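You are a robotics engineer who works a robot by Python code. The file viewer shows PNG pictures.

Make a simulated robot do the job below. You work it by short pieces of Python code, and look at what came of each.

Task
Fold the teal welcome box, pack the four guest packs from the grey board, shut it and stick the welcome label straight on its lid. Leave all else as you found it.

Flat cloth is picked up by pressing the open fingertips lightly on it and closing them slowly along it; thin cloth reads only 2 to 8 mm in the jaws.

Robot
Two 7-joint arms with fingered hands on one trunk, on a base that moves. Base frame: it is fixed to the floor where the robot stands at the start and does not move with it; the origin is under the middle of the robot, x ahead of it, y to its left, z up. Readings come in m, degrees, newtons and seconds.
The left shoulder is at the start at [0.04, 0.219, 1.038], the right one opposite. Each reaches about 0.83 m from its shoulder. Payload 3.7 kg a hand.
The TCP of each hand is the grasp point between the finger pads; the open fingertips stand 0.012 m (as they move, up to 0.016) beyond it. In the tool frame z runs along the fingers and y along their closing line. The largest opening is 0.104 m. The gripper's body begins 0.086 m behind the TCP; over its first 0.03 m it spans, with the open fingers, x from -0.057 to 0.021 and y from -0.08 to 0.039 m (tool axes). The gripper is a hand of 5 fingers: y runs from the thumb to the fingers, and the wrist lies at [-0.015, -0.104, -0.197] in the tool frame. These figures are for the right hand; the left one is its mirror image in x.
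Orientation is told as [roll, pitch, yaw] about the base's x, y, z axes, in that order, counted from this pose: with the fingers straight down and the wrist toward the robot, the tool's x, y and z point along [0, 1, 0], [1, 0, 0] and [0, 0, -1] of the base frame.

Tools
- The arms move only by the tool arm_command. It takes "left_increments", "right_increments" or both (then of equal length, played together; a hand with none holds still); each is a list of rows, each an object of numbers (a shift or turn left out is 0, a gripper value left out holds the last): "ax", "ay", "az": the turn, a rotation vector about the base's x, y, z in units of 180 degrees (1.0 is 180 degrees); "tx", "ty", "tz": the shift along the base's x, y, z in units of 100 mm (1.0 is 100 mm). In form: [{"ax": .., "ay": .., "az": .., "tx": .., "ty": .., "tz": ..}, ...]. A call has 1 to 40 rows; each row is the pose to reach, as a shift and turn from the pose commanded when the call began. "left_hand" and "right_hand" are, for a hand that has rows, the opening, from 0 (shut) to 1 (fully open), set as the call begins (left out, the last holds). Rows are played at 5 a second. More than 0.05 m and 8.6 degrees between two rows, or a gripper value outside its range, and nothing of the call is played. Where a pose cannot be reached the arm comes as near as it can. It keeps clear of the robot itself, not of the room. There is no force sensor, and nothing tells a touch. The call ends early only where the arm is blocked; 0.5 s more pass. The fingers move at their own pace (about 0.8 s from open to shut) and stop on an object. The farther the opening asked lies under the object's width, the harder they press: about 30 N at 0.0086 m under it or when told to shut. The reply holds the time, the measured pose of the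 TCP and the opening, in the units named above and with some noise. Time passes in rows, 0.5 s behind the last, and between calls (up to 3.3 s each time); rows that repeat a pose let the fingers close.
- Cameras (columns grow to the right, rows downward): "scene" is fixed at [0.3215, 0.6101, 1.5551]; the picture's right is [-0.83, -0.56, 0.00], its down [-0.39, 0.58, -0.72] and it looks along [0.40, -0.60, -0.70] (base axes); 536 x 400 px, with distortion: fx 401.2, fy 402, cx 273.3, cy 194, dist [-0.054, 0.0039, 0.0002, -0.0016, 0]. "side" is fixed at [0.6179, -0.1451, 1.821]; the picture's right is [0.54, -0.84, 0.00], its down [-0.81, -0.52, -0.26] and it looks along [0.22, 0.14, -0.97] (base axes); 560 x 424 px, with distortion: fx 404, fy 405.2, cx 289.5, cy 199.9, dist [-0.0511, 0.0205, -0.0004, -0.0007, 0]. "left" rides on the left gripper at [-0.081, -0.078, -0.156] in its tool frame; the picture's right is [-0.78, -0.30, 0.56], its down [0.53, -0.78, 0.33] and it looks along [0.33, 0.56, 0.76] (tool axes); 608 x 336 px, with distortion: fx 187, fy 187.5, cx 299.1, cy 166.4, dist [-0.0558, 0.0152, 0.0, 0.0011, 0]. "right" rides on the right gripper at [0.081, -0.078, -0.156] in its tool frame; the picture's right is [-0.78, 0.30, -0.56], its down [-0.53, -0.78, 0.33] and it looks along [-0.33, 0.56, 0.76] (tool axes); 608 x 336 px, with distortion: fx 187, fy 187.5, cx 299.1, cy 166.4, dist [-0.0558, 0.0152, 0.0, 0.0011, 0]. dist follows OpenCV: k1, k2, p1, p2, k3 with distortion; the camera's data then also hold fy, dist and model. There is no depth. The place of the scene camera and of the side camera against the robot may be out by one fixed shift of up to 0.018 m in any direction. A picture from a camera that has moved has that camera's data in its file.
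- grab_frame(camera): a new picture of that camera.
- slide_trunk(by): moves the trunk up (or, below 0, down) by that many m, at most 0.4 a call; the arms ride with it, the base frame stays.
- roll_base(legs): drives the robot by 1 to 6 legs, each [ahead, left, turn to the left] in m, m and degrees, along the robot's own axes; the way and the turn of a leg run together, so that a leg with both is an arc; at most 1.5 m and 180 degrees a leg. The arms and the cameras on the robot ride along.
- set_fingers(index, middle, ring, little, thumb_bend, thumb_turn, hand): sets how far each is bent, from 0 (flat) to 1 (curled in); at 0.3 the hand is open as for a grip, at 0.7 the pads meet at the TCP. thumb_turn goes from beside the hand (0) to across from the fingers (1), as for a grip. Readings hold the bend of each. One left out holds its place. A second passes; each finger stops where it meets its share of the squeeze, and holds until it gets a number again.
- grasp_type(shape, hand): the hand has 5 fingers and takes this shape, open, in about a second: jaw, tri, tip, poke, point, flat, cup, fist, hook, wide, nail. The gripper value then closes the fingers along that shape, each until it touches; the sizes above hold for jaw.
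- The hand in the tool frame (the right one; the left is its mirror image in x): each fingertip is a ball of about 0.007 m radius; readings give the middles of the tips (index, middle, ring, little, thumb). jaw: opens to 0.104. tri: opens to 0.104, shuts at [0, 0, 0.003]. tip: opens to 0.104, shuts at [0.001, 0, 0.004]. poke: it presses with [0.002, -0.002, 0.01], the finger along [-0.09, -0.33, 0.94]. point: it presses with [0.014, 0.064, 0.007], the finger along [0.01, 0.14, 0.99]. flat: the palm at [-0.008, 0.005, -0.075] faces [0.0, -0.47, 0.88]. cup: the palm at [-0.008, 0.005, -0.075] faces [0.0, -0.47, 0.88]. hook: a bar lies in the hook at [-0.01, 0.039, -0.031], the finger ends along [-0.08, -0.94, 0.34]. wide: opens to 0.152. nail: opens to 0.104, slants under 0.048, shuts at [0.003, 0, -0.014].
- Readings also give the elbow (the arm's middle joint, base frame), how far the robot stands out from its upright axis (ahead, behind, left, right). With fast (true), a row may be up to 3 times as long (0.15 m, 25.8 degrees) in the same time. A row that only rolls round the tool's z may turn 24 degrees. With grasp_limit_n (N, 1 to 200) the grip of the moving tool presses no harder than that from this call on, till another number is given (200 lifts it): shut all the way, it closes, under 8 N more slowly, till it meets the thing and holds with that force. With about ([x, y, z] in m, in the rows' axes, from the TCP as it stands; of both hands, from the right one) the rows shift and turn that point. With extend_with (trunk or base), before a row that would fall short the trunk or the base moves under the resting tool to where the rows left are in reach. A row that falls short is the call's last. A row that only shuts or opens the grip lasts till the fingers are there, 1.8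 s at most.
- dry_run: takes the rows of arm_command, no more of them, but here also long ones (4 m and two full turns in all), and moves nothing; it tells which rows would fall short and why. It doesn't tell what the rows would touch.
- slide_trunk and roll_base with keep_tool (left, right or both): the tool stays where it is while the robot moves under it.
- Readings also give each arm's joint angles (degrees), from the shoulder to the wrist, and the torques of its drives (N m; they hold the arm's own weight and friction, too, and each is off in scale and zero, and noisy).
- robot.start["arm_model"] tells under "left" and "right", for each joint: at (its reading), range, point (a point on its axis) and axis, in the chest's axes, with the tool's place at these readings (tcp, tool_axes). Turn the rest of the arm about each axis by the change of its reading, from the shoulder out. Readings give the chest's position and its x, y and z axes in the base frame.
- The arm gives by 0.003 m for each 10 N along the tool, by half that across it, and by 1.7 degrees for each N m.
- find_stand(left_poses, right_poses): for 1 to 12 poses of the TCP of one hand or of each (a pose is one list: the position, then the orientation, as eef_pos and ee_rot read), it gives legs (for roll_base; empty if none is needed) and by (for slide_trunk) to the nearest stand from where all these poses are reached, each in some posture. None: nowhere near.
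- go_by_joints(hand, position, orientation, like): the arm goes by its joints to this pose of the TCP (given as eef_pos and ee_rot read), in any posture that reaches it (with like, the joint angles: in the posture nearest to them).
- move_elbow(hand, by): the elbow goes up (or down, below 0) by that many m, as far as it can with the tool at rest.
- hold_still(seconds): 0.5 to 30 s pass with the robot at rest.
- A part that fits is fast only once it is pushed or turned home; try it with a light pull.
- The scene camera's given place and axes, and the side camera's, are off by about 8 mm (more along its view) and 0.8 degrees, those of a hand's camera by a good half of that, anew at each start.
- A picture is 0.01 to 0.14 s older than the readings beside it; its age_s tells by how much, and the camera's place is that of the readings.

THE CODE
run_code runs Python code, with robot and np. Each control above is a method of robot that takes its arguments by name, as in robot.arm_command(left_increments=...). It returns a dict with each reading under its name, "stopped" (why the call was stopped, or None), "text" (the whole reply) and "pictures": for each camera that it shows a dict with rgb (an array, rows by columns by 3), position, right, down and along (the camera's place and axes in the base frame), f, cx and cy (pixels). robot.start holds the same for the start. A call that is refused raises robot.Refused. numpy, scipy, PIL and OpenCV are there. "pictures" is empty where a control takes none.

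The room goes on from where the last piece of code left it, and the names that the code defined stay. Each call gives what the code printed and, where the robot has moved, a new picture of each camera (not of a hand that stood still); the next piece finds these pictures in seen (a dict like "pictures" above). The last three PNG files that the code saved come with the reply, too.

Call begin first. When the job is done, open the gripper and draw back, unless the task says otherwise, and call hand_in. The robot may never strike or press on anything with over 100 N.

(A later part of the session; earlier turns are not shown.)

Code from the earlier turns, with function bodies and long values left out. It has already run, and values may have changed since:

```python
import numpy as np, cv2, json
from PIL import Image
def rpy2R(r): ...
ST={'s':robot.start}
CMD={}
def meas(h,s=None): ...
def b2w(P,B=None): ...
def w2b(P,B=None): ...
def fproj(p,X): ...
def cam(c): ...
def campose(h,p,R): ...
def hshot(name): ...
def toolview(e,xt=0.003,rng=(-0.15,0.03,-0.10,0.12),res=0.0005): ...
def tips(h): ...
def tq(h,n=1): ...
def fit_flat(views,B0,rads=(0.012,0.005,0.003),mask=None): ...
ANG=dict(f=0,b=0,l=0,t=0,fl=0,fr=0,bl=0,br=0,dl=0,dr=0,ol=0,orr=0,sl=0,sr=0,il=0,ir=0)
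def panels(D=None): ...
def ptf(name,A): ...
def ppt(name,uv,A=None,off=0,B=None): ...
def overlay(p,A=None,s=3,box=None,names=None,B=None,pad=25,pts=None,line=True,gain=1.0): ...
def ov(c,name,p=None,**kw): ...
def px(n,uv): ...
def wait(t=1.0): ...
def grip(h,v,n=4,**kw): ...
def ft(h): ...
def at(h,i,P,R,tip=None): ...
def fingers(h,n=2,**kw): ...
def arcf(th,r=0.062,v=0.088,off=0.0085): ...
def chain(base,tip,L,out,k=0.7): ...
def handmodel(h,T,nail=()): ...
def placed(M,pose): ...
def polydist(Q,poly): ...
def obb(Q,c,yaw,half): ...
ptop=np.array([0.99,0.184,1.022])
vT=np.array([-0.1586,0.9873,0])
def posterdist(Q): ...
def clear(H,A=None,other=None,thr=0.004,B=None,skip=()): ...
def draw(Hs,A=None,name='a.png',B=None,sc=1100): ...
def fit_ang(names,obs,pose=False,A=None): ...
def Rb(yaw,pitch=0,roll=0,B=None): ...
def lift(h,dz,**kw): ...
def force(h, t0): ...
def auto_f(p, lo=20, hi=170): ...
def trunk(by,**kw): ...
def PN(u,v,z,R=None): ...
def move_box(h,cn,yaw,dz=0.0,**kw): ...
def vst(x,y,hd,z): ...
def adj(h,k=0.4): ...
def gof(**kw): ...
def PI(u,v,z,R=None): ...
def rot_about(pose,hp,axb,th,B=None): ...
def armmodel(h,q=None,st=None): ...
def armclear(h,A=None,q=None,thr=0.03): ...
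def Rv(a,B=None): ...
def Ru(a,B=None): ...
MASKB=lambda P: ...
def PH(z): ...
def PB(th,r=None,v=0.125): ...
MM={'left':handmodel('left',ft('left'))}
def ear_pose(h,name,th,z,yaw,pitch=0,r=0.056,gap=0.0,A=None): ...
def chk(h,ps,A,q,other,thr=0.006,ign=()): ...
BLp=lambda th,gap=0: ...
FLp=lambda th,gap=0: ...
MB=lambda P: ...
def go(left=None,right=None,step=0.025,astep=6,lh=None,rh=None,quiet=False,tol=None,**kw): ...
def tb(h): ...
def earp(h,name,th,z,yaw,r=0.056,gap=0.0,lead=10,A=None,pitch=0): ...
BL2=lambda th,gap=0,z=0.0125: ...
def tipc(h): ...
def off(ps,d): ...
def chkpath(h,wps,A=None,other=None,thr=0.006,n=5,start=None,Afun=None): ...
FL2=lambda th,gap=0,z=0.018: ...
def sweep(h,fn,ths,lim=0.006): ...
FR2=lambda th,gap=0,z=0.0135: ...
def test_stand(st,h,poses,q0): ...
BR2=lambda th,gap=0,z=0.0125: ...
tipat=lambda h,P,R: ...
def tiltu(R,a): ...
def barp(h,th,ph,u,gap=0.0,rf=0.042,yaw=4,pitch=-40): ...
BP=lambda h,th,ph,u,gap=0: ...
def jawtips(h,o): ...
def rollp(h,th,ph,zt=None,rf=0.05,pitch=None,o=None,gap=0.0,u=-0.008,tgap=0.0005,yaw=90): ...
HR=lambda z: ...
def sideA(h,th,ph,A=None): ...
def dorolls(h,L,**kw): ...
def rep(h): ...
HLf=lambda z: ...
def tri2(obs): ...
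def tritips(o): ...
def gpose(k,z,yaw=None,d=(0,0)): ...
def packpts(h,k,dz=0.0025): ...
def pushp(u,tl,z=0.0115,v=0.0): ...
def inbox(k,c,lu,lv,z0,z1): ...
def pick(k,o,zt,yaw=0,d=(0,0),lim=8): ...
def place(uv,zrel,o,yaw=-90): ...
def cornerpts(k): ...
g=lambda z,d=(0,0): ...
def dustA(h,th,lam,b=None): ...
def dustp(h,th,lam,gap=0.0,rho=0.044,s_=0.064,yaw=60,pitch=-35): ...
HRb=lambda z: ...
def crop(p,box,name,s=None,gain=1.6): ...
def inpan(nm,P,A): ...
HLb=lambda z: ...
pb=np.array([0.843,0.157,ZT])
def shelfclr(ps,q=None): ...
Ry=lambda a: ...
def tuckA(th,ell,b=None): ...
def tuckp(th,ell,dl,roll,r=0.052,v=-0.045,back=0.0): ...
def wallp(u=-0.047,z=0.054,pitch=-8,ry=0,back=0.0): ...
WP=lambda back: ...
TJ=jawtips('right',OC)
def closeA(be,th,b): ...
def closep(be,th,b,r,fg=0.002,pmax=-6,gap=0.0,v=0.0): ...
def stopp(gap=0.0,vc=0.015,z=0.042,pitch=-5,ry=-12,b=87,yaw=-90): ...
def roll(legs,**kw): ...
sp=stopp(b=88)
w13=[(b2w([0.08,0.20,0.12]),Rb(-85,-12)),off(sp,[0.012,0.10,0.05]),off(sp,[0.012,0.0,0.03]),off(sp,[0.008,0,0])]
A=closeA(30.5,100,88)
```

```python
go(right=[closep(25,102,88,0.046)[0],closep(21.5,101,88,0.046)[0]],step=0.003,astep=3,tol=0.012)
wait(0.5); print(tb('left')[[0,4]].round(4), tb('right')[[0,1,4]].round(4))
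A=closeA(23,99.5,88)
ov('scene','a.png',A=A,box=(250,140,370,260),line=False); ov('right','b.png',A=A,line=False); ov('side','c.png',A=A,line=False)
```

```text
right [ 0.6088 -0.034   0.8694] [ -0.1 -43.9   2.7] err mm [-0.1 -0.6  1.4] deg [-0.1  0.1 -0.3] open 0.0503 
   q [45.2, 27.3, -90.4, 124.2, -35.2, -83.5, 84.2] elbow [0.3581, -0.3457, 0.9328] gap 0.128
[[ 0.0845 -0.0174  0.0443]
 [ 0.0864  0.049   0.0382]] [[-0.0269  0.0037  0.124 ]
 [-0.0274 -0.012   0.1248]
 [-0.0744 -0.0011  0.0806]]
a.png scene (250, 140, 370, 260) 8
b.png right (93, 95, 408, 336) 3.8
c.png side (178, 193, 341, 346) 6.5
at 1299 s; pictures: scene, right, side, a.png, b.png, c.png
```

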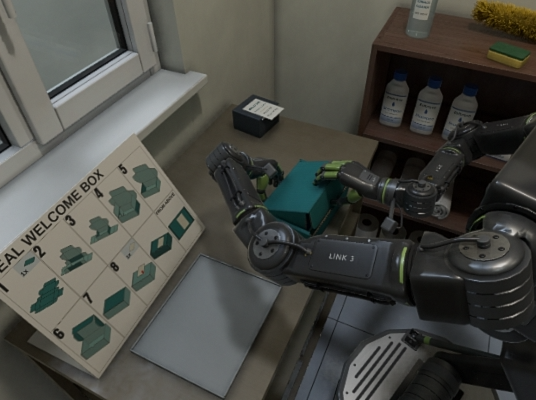

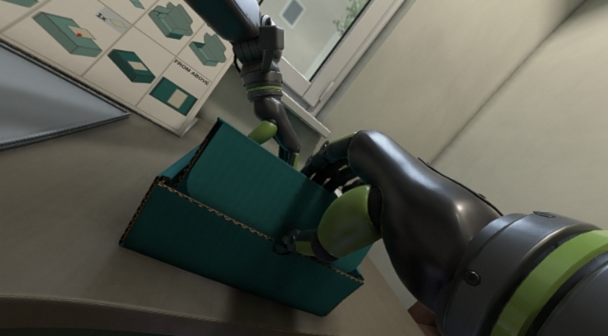

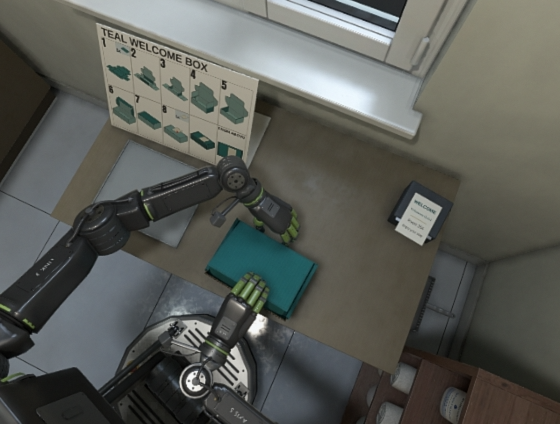

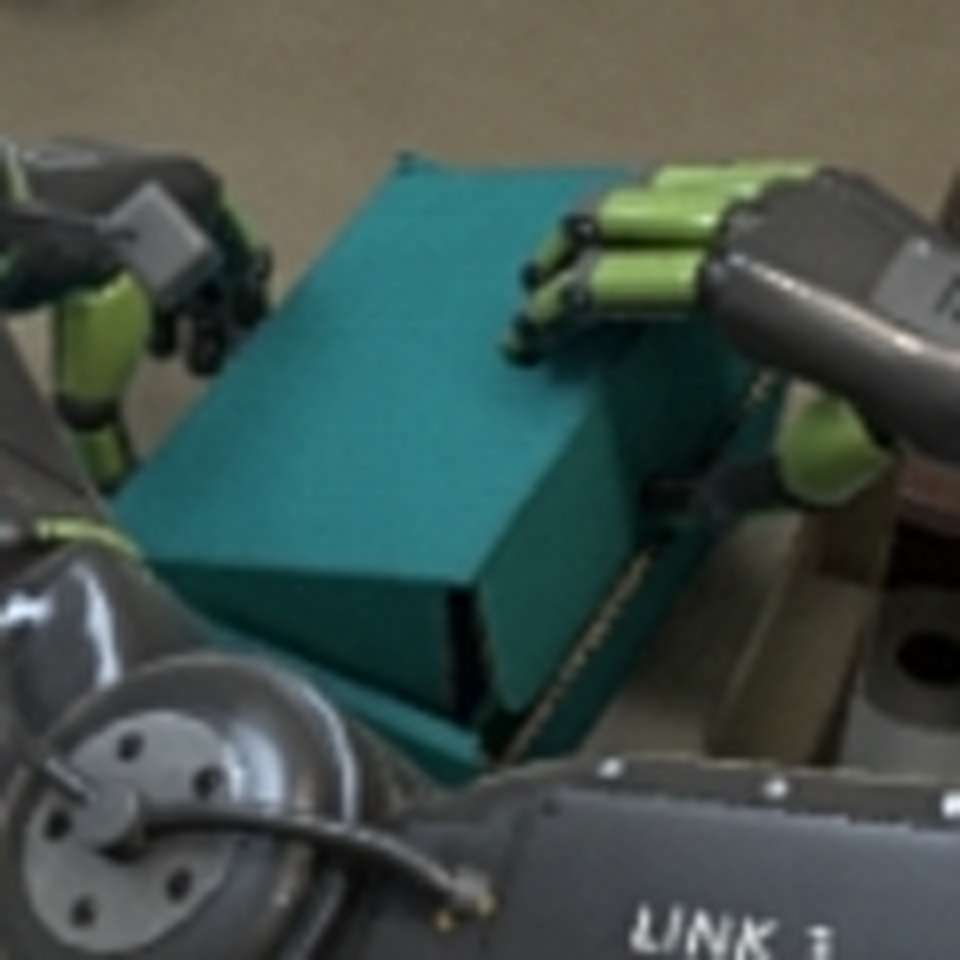

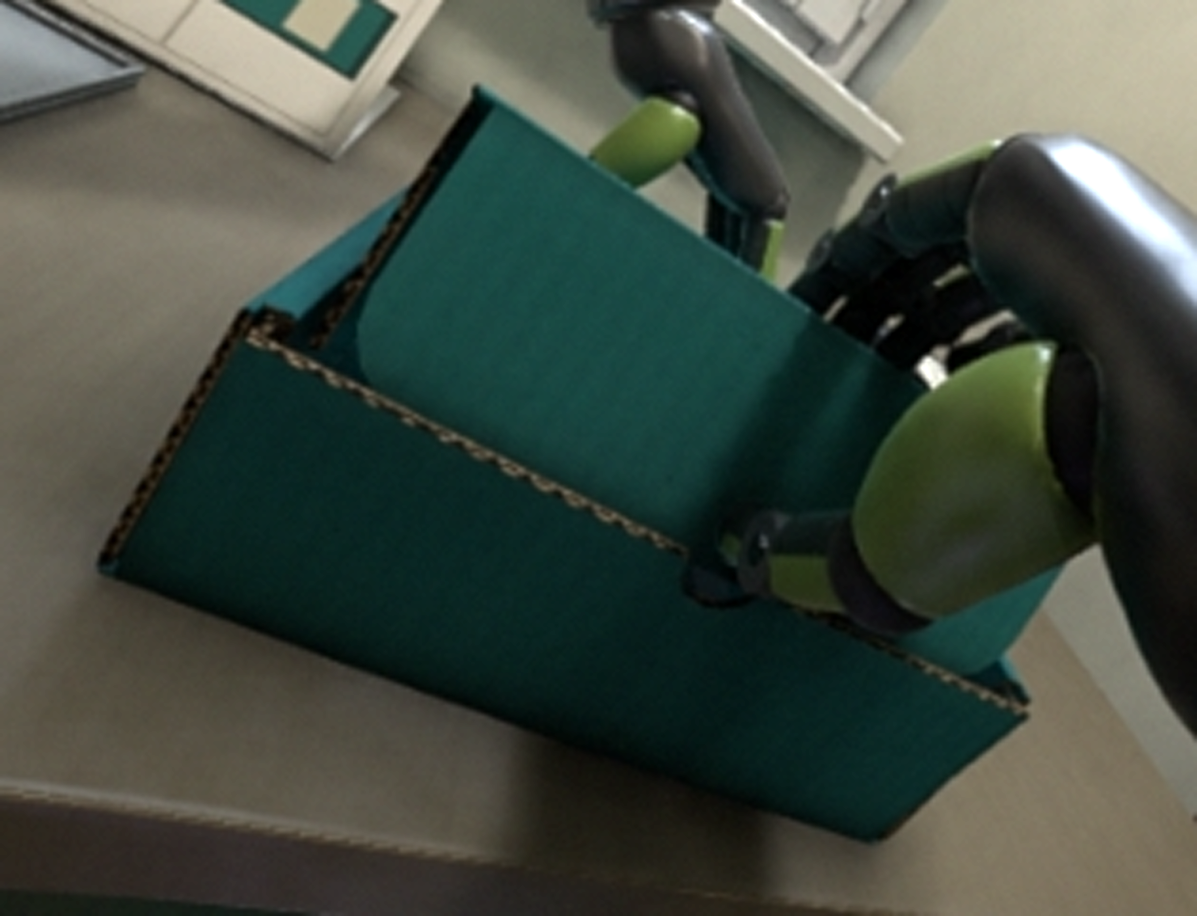

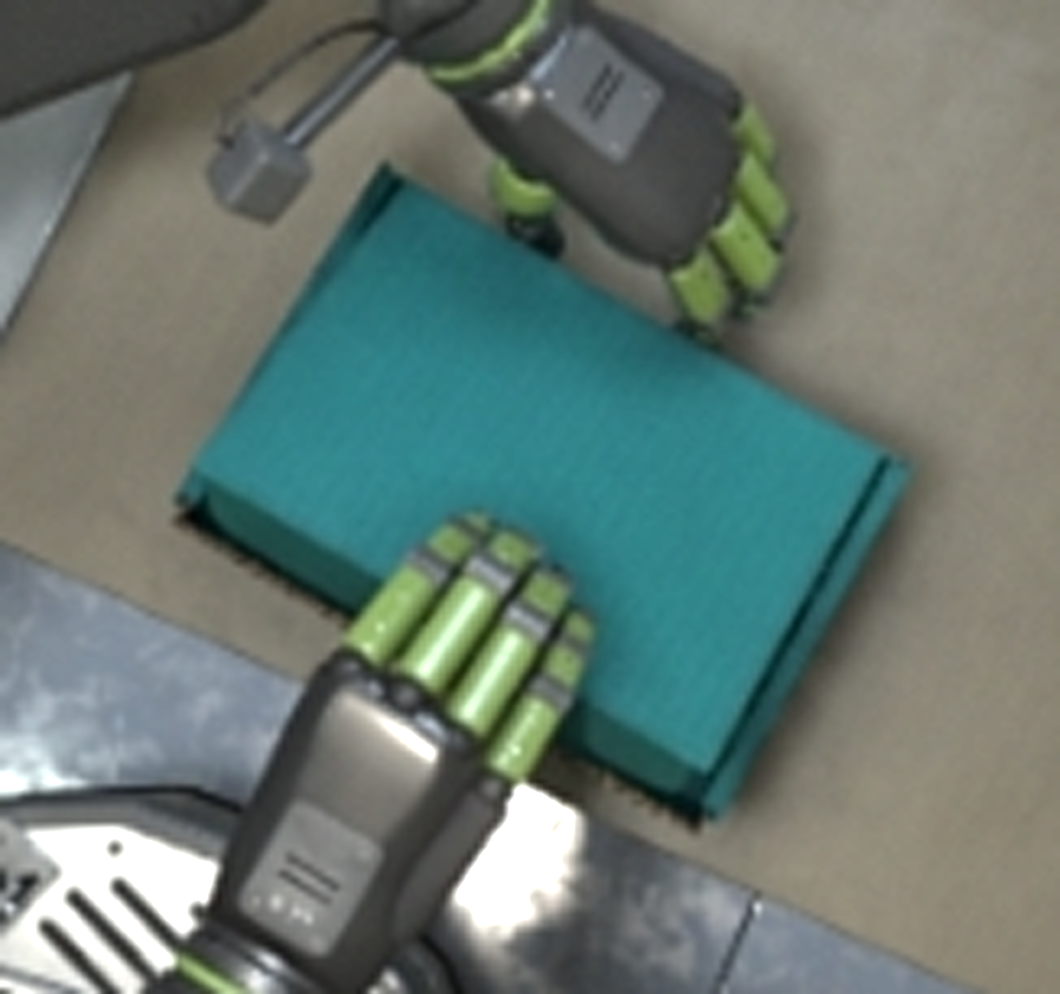

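```python
FT=TJ[:2].mean(0)
def lidp(be,b,s_,pitch,dz=0.0,v=-0.002):
    A=closeA(be,95,b); P=ppt('l',[(0.1447+s_,v)],A,-0.0092)[0]+[0,0,dz]; R=Rb(0,pitch); return (P-R@FT,R)
P0=CMD['right'][0]+CMD['right'][1]@FT; print(inpan('l',w2b(P0),closeA(21.5,100,88)))
S0=inpan('l',w2b(P0),closeA(21.5,100,88))[0]-0.1447
q=np.array(ST['s']['right_joint angles'])
seq=[(21,88,S0,-42),(20.5,88,S0,-34),(20,87,S0+0.002,-22),(19,87,S0+0.003,-10),(10,86,S0+0.003,-8),(0,85,S0+0.003,-6)]
for c in seq:
    ps=lidp(*c); q,cc,e=chk('right',ps,closeA(c[0],97-(21-c[0])*0.55,c[1]),q,None,thr=0.006); print(c,q.round(),cc,e)
go(right=[lidp(*c) for c in seq[:4]],step=0.004,astep=3,tol=0.012)
go(left=off(sp,[0.012,0,0.0]),step=0.005,quiet=True)
A=closeA(20,96,87)
ov('scene','a.png',A=A,box=(250,140,370,260),line=False); ov('right','b.png',A=A,line=False); ov('left','c.png',A=A,line=False)
```

```text
[ 0.259  -0.0024 -0.0113]
(21, 88, np.float64(0.11427985053576473), -42) [ 45.  28. -90. 125. -33. -83.  84.] {'thT:f': 5.0, 'idxT:l': 0.1, 'midT:l': 0.3, 'rngT:l': 2.9, 'thT:t': -0.5} (np.float64(0.0), np.float64(0.124))
(20.5, 88, np.float64(0.11427985053576473), -34) [ 48.  27. -86. 127. -20. -86.  79.] {'idxT:l': 0.1, 'midT:l': 0.3, 'rngT:l': 3.5} (np.float64(0.0), np.float64(0.124))
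(20, 87, np.float64(0.11627985053576473), -22) [ 52.  25. -80. 127.  -0. -91.  74.] {'idxT:l': 0.1, 'midT:l': 0.3, 'rngT:l': 4.1} (np.float64(0.0), np.float64(0.127))
(19, 87, np.float64(0.11727985053576473), -10) [ 55.  22. -73. 124.  17. -96.  69.] {'idxT:l': 0.1, 'midT:l': 0.3, 'rngT:l': 4.6} (np.float64(0.0), np.float64(0.134))
(10, 86, np.float64(0.11727985053576473), -8) [ 54.  22. -73. 123.  18. -95.  69.] {'idxT:l': 0.1, 'midT:l': 0.3, 'rngT:l': 4.8} (np.float64(0.0), np.float64(0.134))
(0, 85, np.float64(0.11727985053576473), -6) [ 52.  23. -74. 121.  18. -93.  69.] {'idxT:l': 0.1, 'midT:l': 0.3, 'rngT:l': 4.9} (np.float64(0.0), np.float64(0.135))
right [ 0.6007 -0.0332  0.8806] [-0.2 -9.8  2.9] err mm [2.3 0.4 0.5] deg [-0.2  0.2 -0.1] open 0.0498 
   q [55.6, 21.7, -72.7, 123.6, 17.7, -96.0, 68.8] elbow [0.4068, -0.3328, 0.9715] gap 0.132
a.png scene (250, 140, 370, 260) 8
b.png right (141, 70, 397, 291) 4.5
c.png left (261, 0, 608, 336) 3.0
at 1303 s; pictures: scene, right, left, side, a.png, b.png, c.png
```

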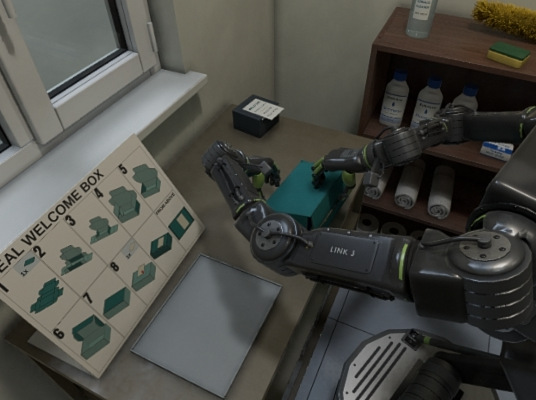

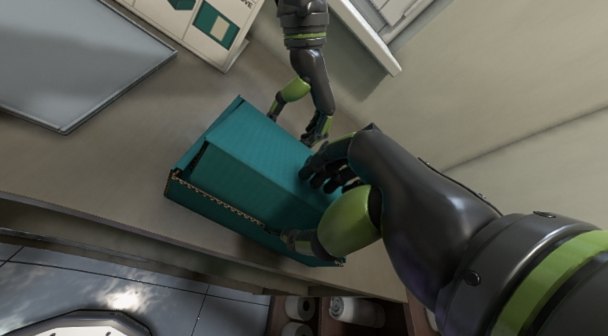

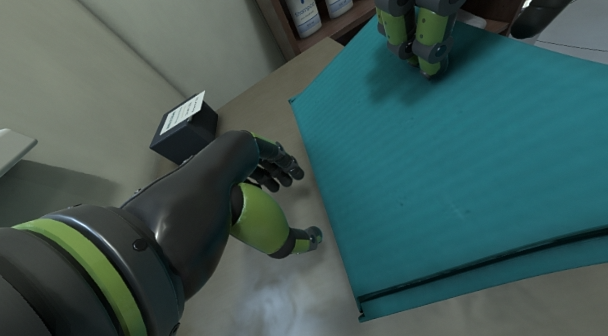

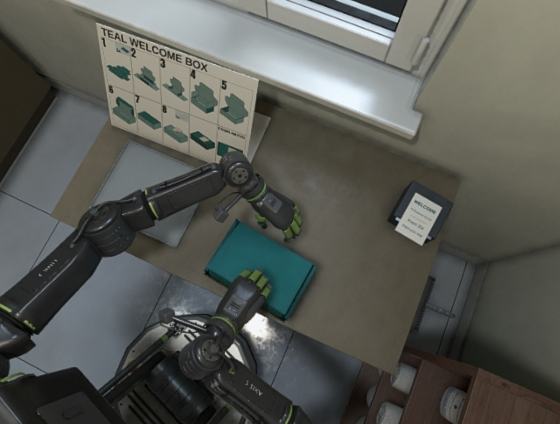

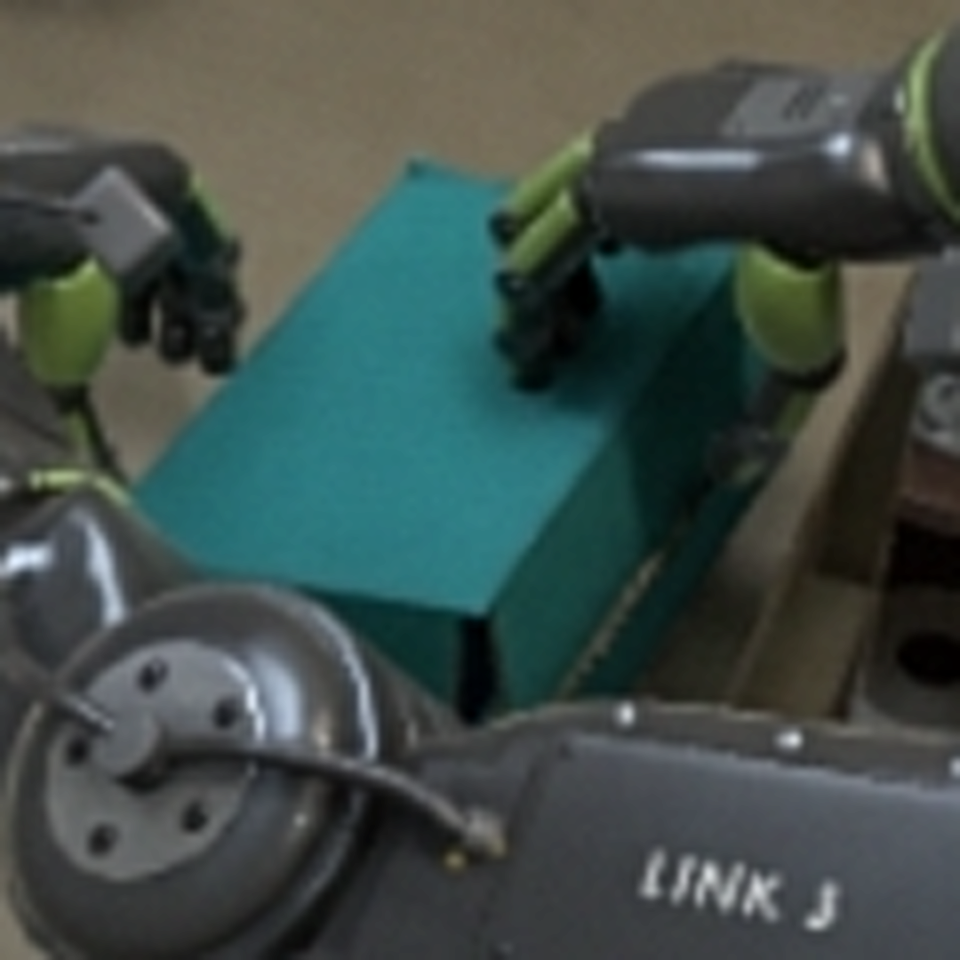

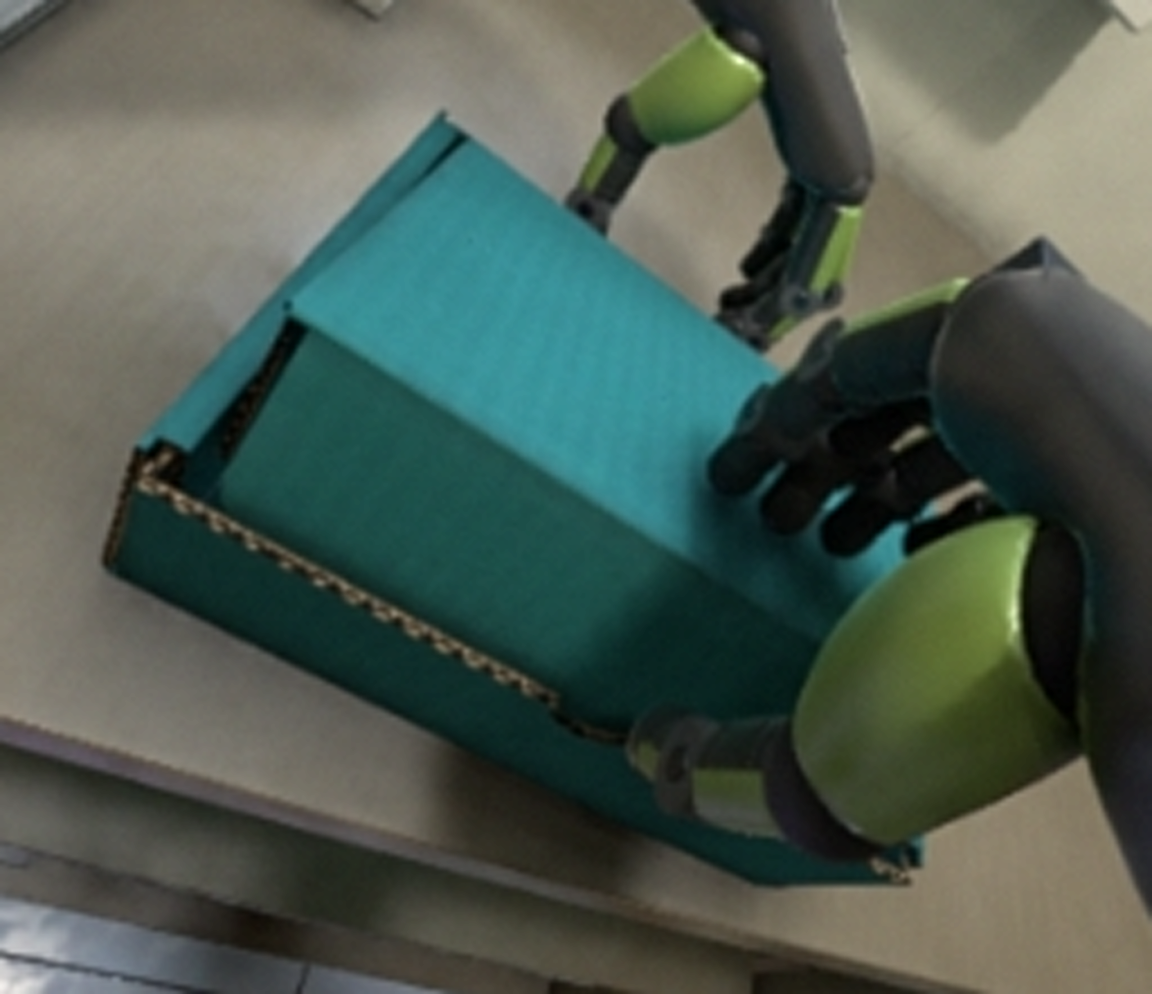

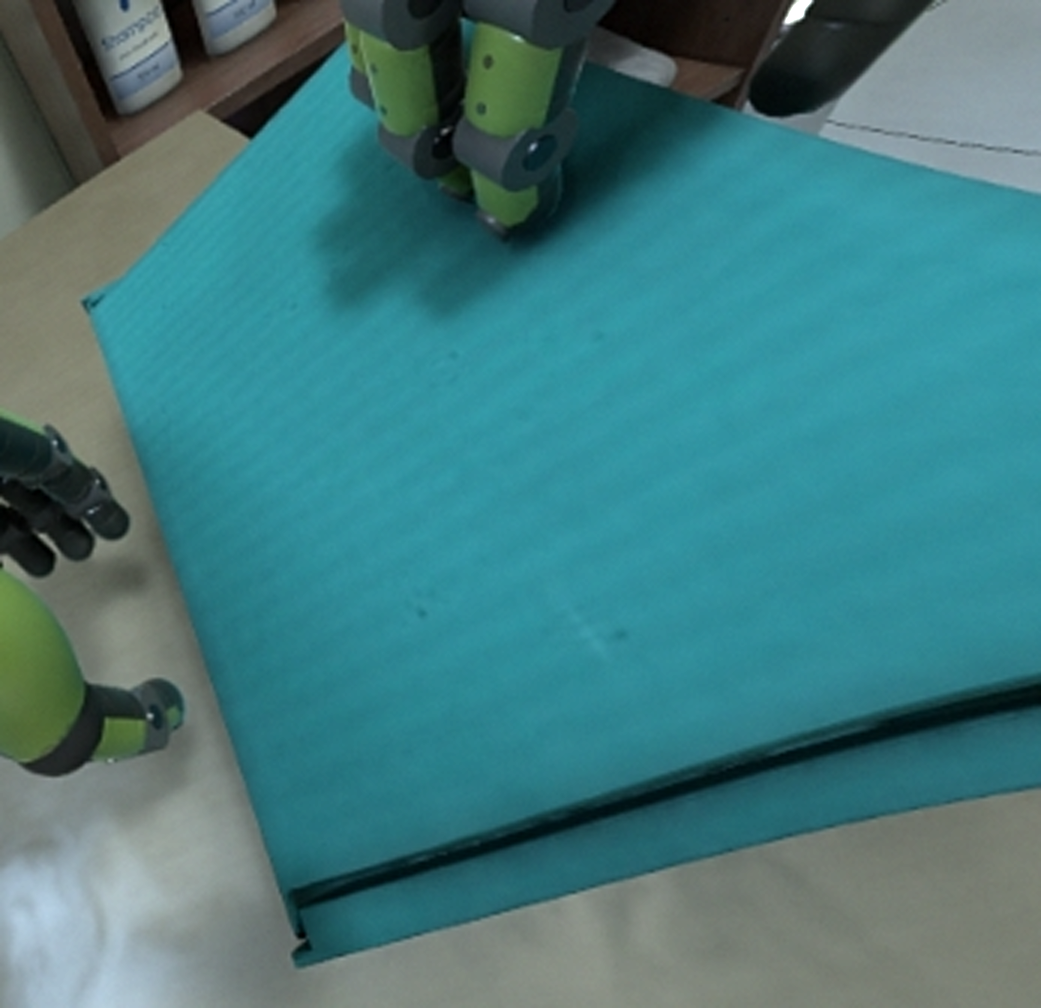

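```python
go(left=[off(sp,[0.015,0.03,0.05]),(b2w([0.06,0.22,0.13]),Rb(-80,-15)),(b2w([-0.02,0.26,0.10]),Rb(-70,-25))],step=0.02,quiet=True)
t0r=tq('right').copy()
for be in (15,10,6,3,0):
    go(right=lidp(be,86,S0+0.003,-8),step=0.003,astep=3,tol=0.012,quiet=True); print(be,force('right',t0r),((meas('right')[0]-CMD['right'][0])*1000).round(1),tb('right')[[0,1]].round(4).tolist())
A=closeA(0,86,86)
ov('scene','a.png',A=A,box=(250,140,370,260),line=False); ov('right','b.png',A=A,line=False); ov('left','c.png',A=A,line=False)
```

```text
15 [-0.9 -0.6 -2.2] [ 1.8 -0.7  1.3] [[-0.0311, 0.0061, 0.1106], [-0.0311, -0.0121, 0.1109]]
10 [-1.6  0.6 -1.8] [0.1 0.1 1.7] [[-0.0357, 0.007, 0.1012], [-0.0341, -0.0105, 0.1019]]
6 [-0.6 -0.3 -2.2] [0.6 1.3 2.3] [[-0.0368, 0.0082, 0.0938], [-0.038, -0.0105, 0.094]]
3 [-0.4  0.5 -1.6] [0.7 0.8 2.1] [[-0.0377, 0.0077, 0.0874], [-0.0387, -0.0097, 0.0885]]
0 [-0.7  0.5 -0.7] [0.6 1.4 2.2] [[-0.0383, 0.0082, 0.0813], [-0.0376, -0.0093, 0.0812]]
a.png scene (250, 140, 370, 260) 8
b.png right (152, 46, 395, 281) 4.3
c.png left (264, 39, 409, 202) 6.1
at 1313 s; pictures: scene, right, left, side, a.png, b.png, c.png
```

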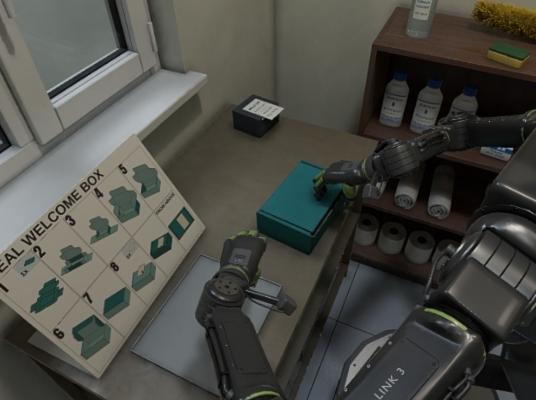

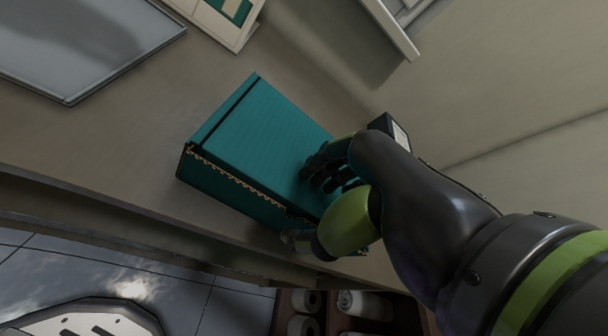

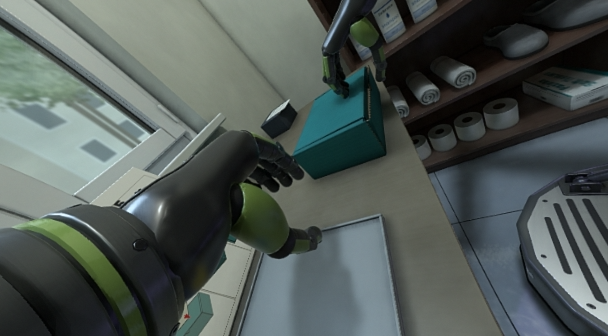

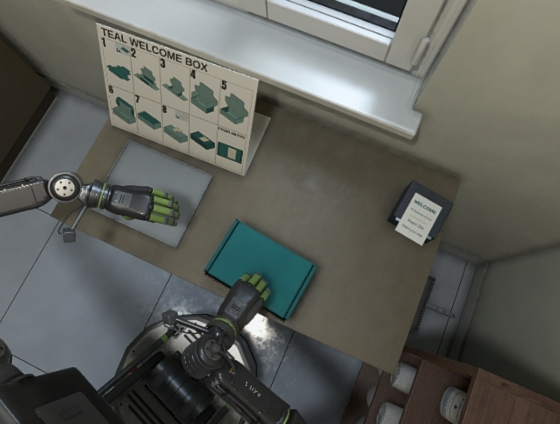

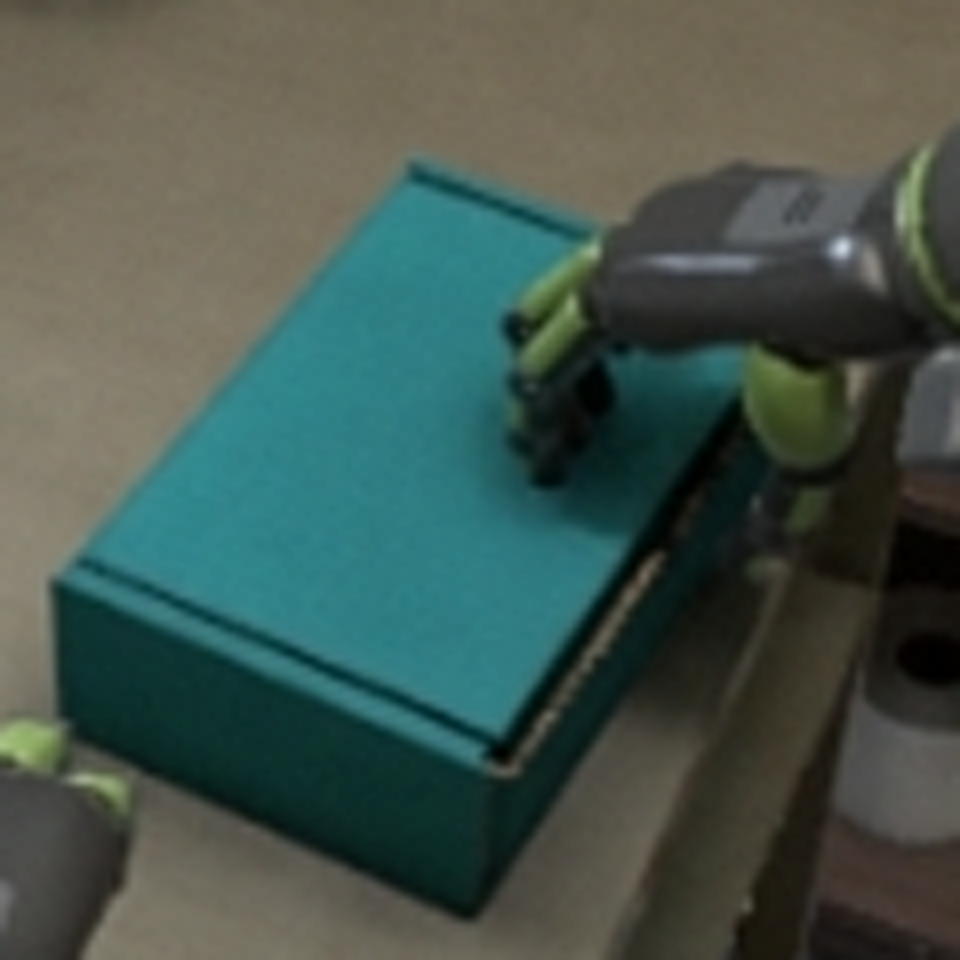

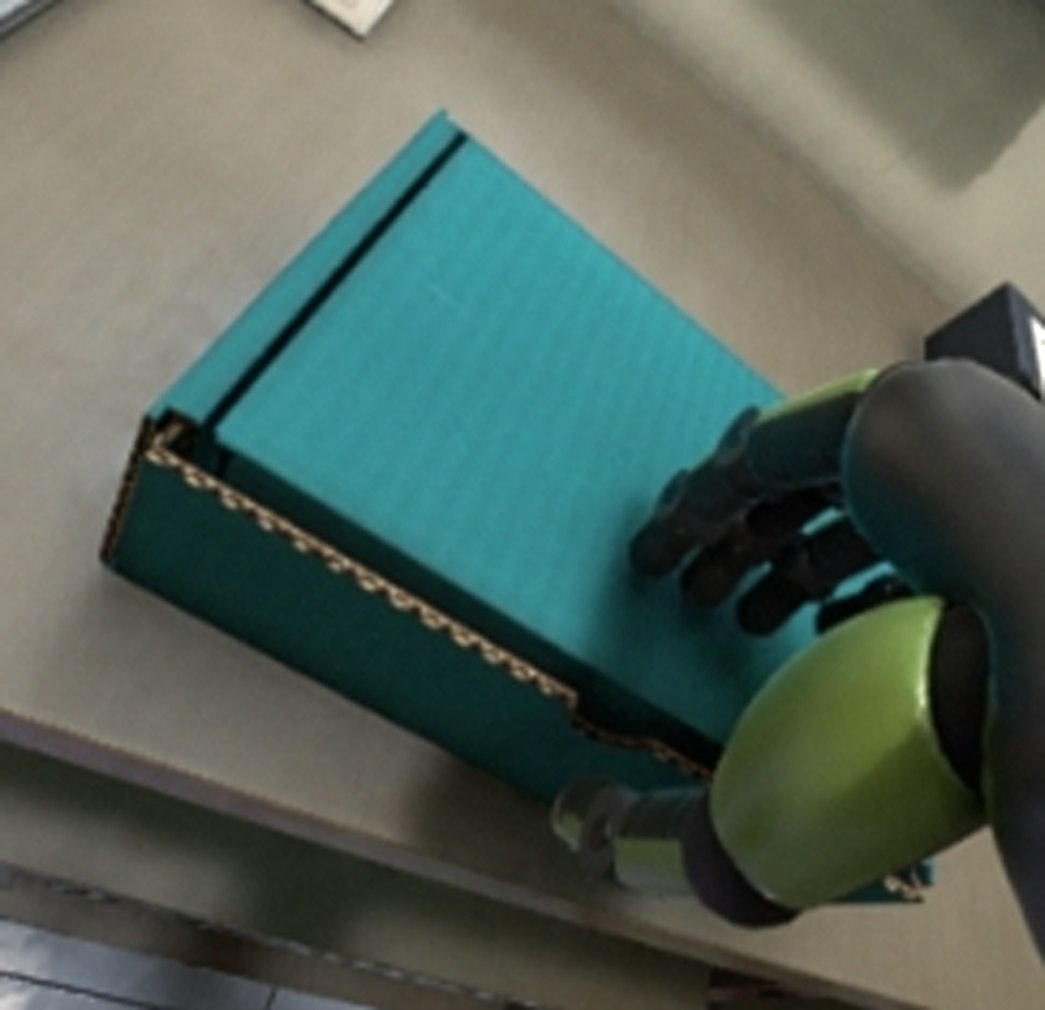

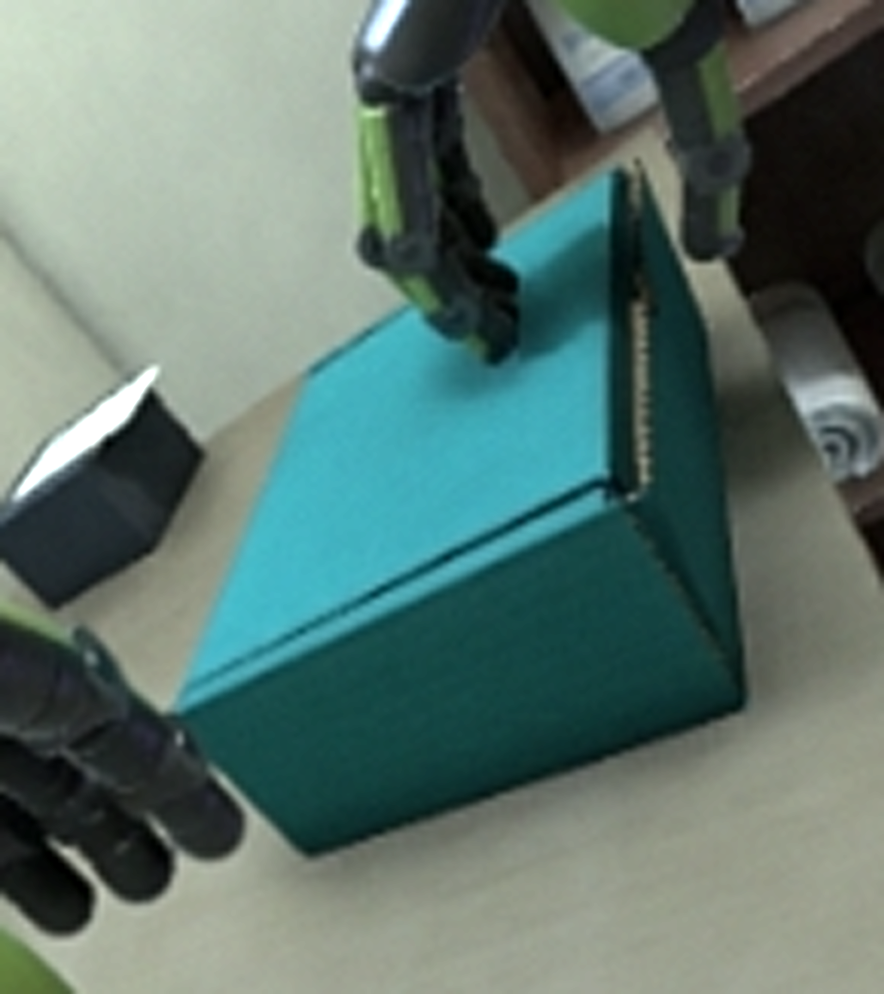

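```python
for be in (-1.5,-3):
    go(right=lidp(be,86,S0+0.003,-8),step=0.002,astep=3,tol=0.012,quiet=True); print(be,force('right',t0r),((meas('right')[0]-CMD['right'][0])*1000).round(1),tb('right')[[0,1]].round(4).tolist())
wait(1.5)
ov('left','a.png',A=A,line=False)
go(right=[lidp(0,86,S0+0.003,-8,dz=0.004)],step=0.002,quiet=True,tol=0.012)
wait(0.5)
ov('left','b.png',A=A,line=False)
go(right=[lidp(0,86,S0+0.003,-8,dz=0.02)],step=0.003,quiet=True,tol=0.012)
wait(3)
ov('left','c.png',A=A,line=False)
```

```text
-1.5 [ 0.   0.5 -1.8] [0.8 1.5 1.9] [[-0.0383, 0.0083, 0.078], [-0.0389, -0.0091, 0.0778]]
-3 [-0.9 -0.1 -1.2] [ 1.7 -0.4  2.1] [[-0.0376, 0.0064, 0.0751], [-0.0382, -0.011, 0.0749]]
a.png left (264, 39, 409, 202) 6.1
b.png left (264, 39, 409, 202) 6.1
c.png left (264, 39, 409, 202) 6.1
at 1322 s; pictures: scene, right, side, a.png, b.png, c.png
```

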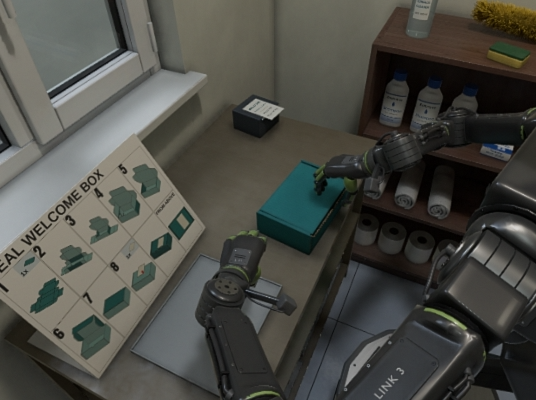

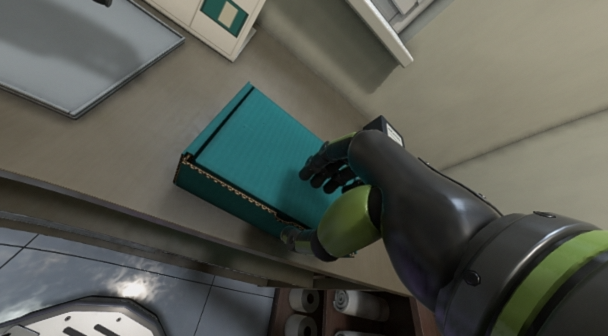

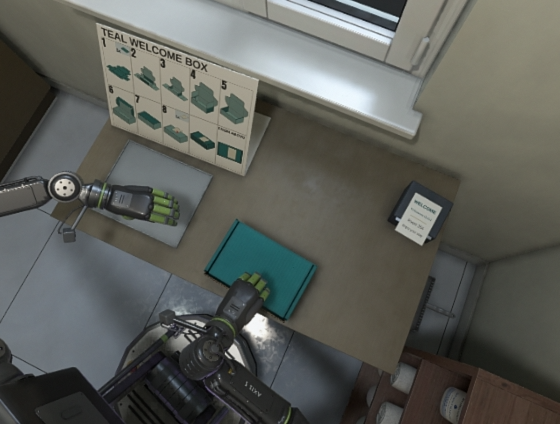

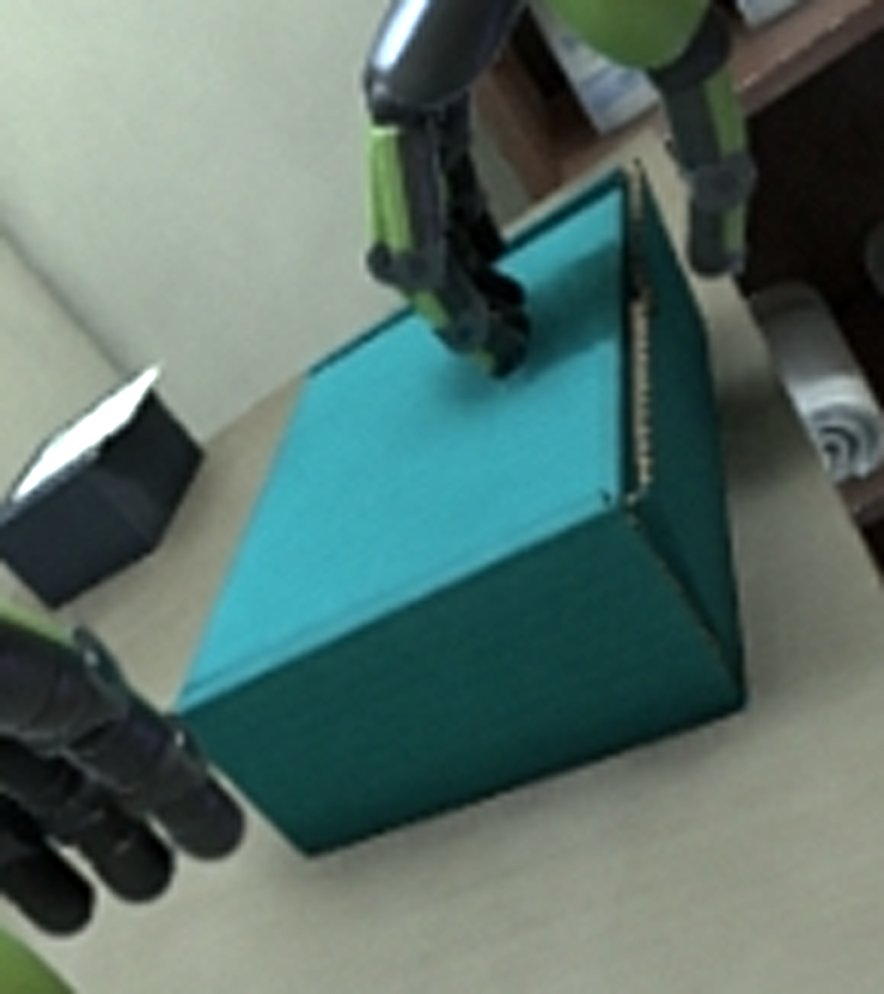

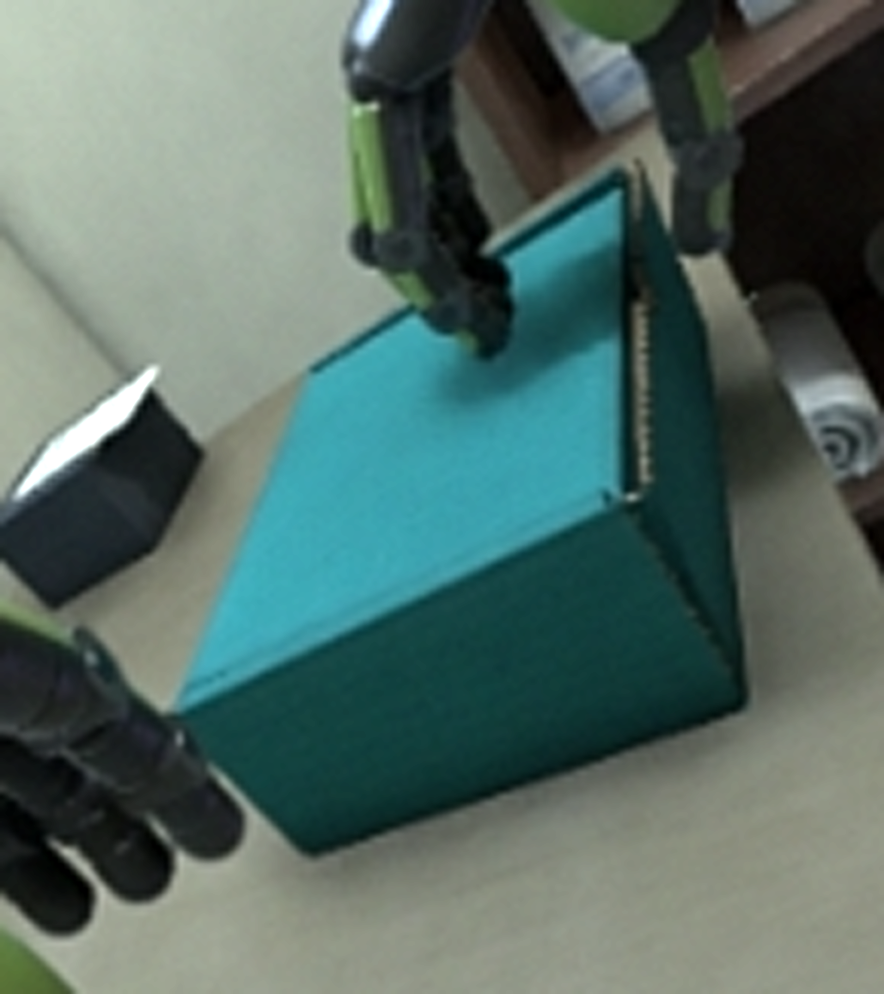

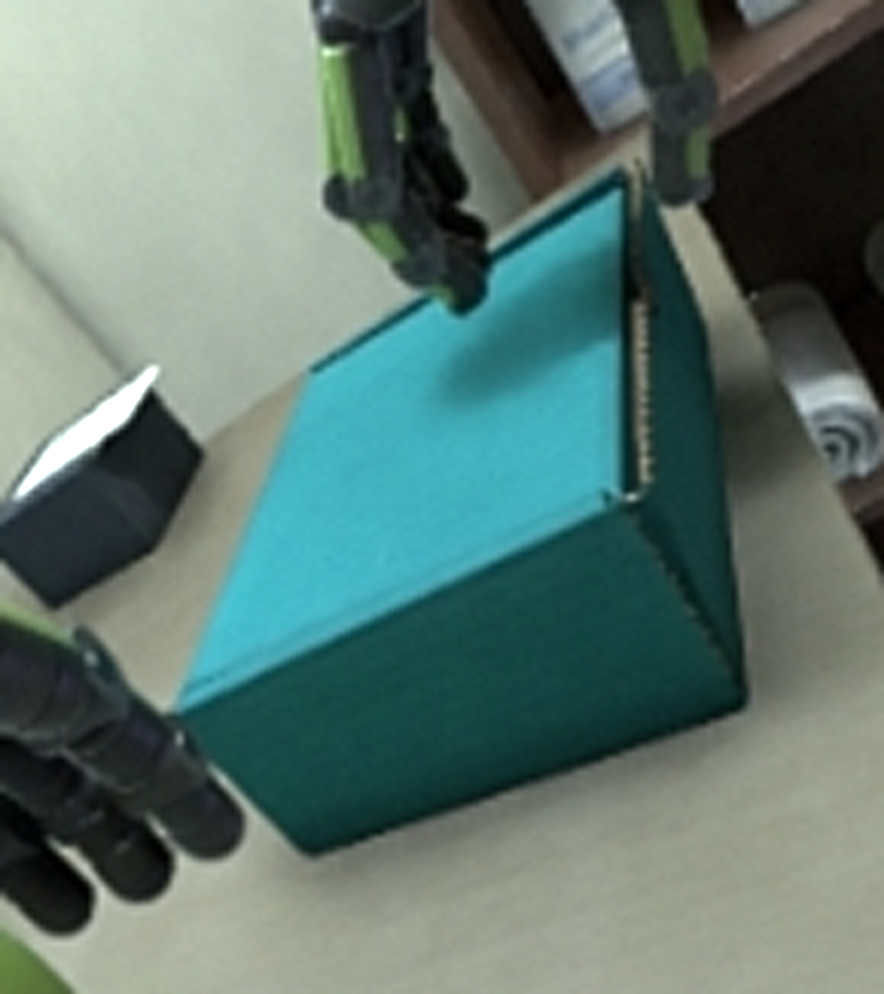

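```python
ANG.update(closeA(-2,84,86))
go(right=[(b2w([-0.06,-0.04,0.16]),Rb(0,-10))],step=0.015,quiet=True)
wv=[(np.array([0.66,0.25,0.90]),rpy2R([0,-20,-35])),(np.array([0.735,0.33,0.865]),rpy2R([0,-18,15]))]
chkpath('left',wv,other=placed(MM['right'],CMD['right']),thr=0.04)
ps=wv[-1]; print(ps[0]+ps[1]@[-0.081,-0.078,-0.156], ps[1]@[0.33,0.56,0.76])
```

```text
0 [14, 88, -31, 126, 50, -23, 33] {} ik 0.0 
1 [19, 62, -28, 118, 14, -72, 68] {} ik 0.0 
[0.6377 0.2201 0.9893] [ 0.6559  0.5174 -0.5498]
at 1324 s; pictures: scene, right, side
```

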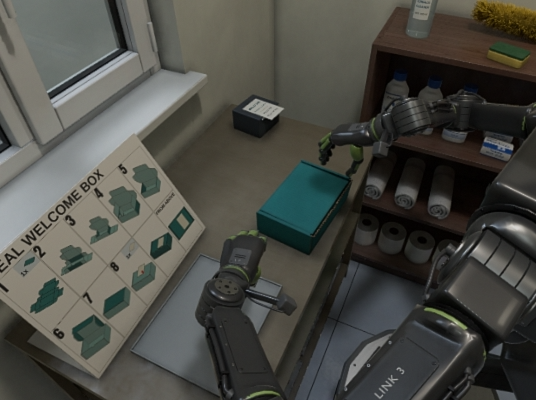

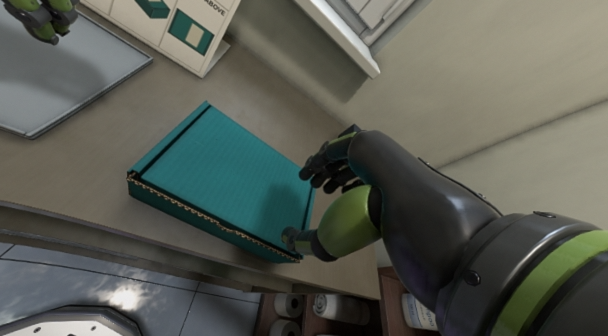

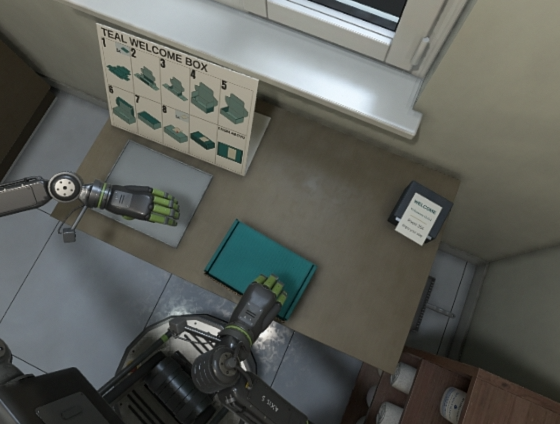

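```python
wv=[(np.array([0.69,0.27,0.90]),rpy2R([0,-15,-35])),(np.array([0.755,0.335,0.855]),rpy2R([0,-15,8]))]
chkpath('left',wv,other=placed(MM['right'],CMD['right']),thr=0.04)
go(left=wv,step=0.02); wait(0.5)
ps_=[cam('left') for i in range(4)]
def rect(p,O,e1,e2,w,h,res,img=None):
    X,Y=np.meshgrid(np.arange(0,w,res),np.arange(0,h,res)); P=O+X[...,None]*e1+Y[...,None]*e2
    uv=fproj(p,P.reshape(-1,3)).reshape(*X.shape,2).astype(np.float32)
    return cv2.remap((p['rgb'] if img is None else img).astype(np.float32),uv[...,0],uv[...,1],cv2.INTER_CUBIC)
eu=ptop-pb; eu-=vT*(eu@vT); eu/=np.linalg.norm(eu)
av=np.mean([p['rgb'].astype(float) for p in ps_],0)
im=rect(ps_[0],pb+vT*0.27+eu*0.15,-vT,-eu,0.28,0.16,0.0002,av)
Image.fromarray(np.clip(im*1.3,0,255).astype(np.uint8)).save('a.png')
```

```text
0 [24, 82, -34, 117, 70, -34, 12] {} ik 0.0 
1 [22, 63, -29, 111, 23, -63, 58] {} ik 0.0 
left [0.7536 0.3379 0.8575] [  0.2 -15.    8. ] err mm [-1.4  2.9  2.5] deg [0.2 0.  0.1] open 0.052 
   q [25.0, 66.7, -33.6, 111.3, 23.8, -60.9, 61.7] elbow [0.3717, 0.5151, 1.0224]
at 1327 s; pictures: scene, left, side, a.png
```

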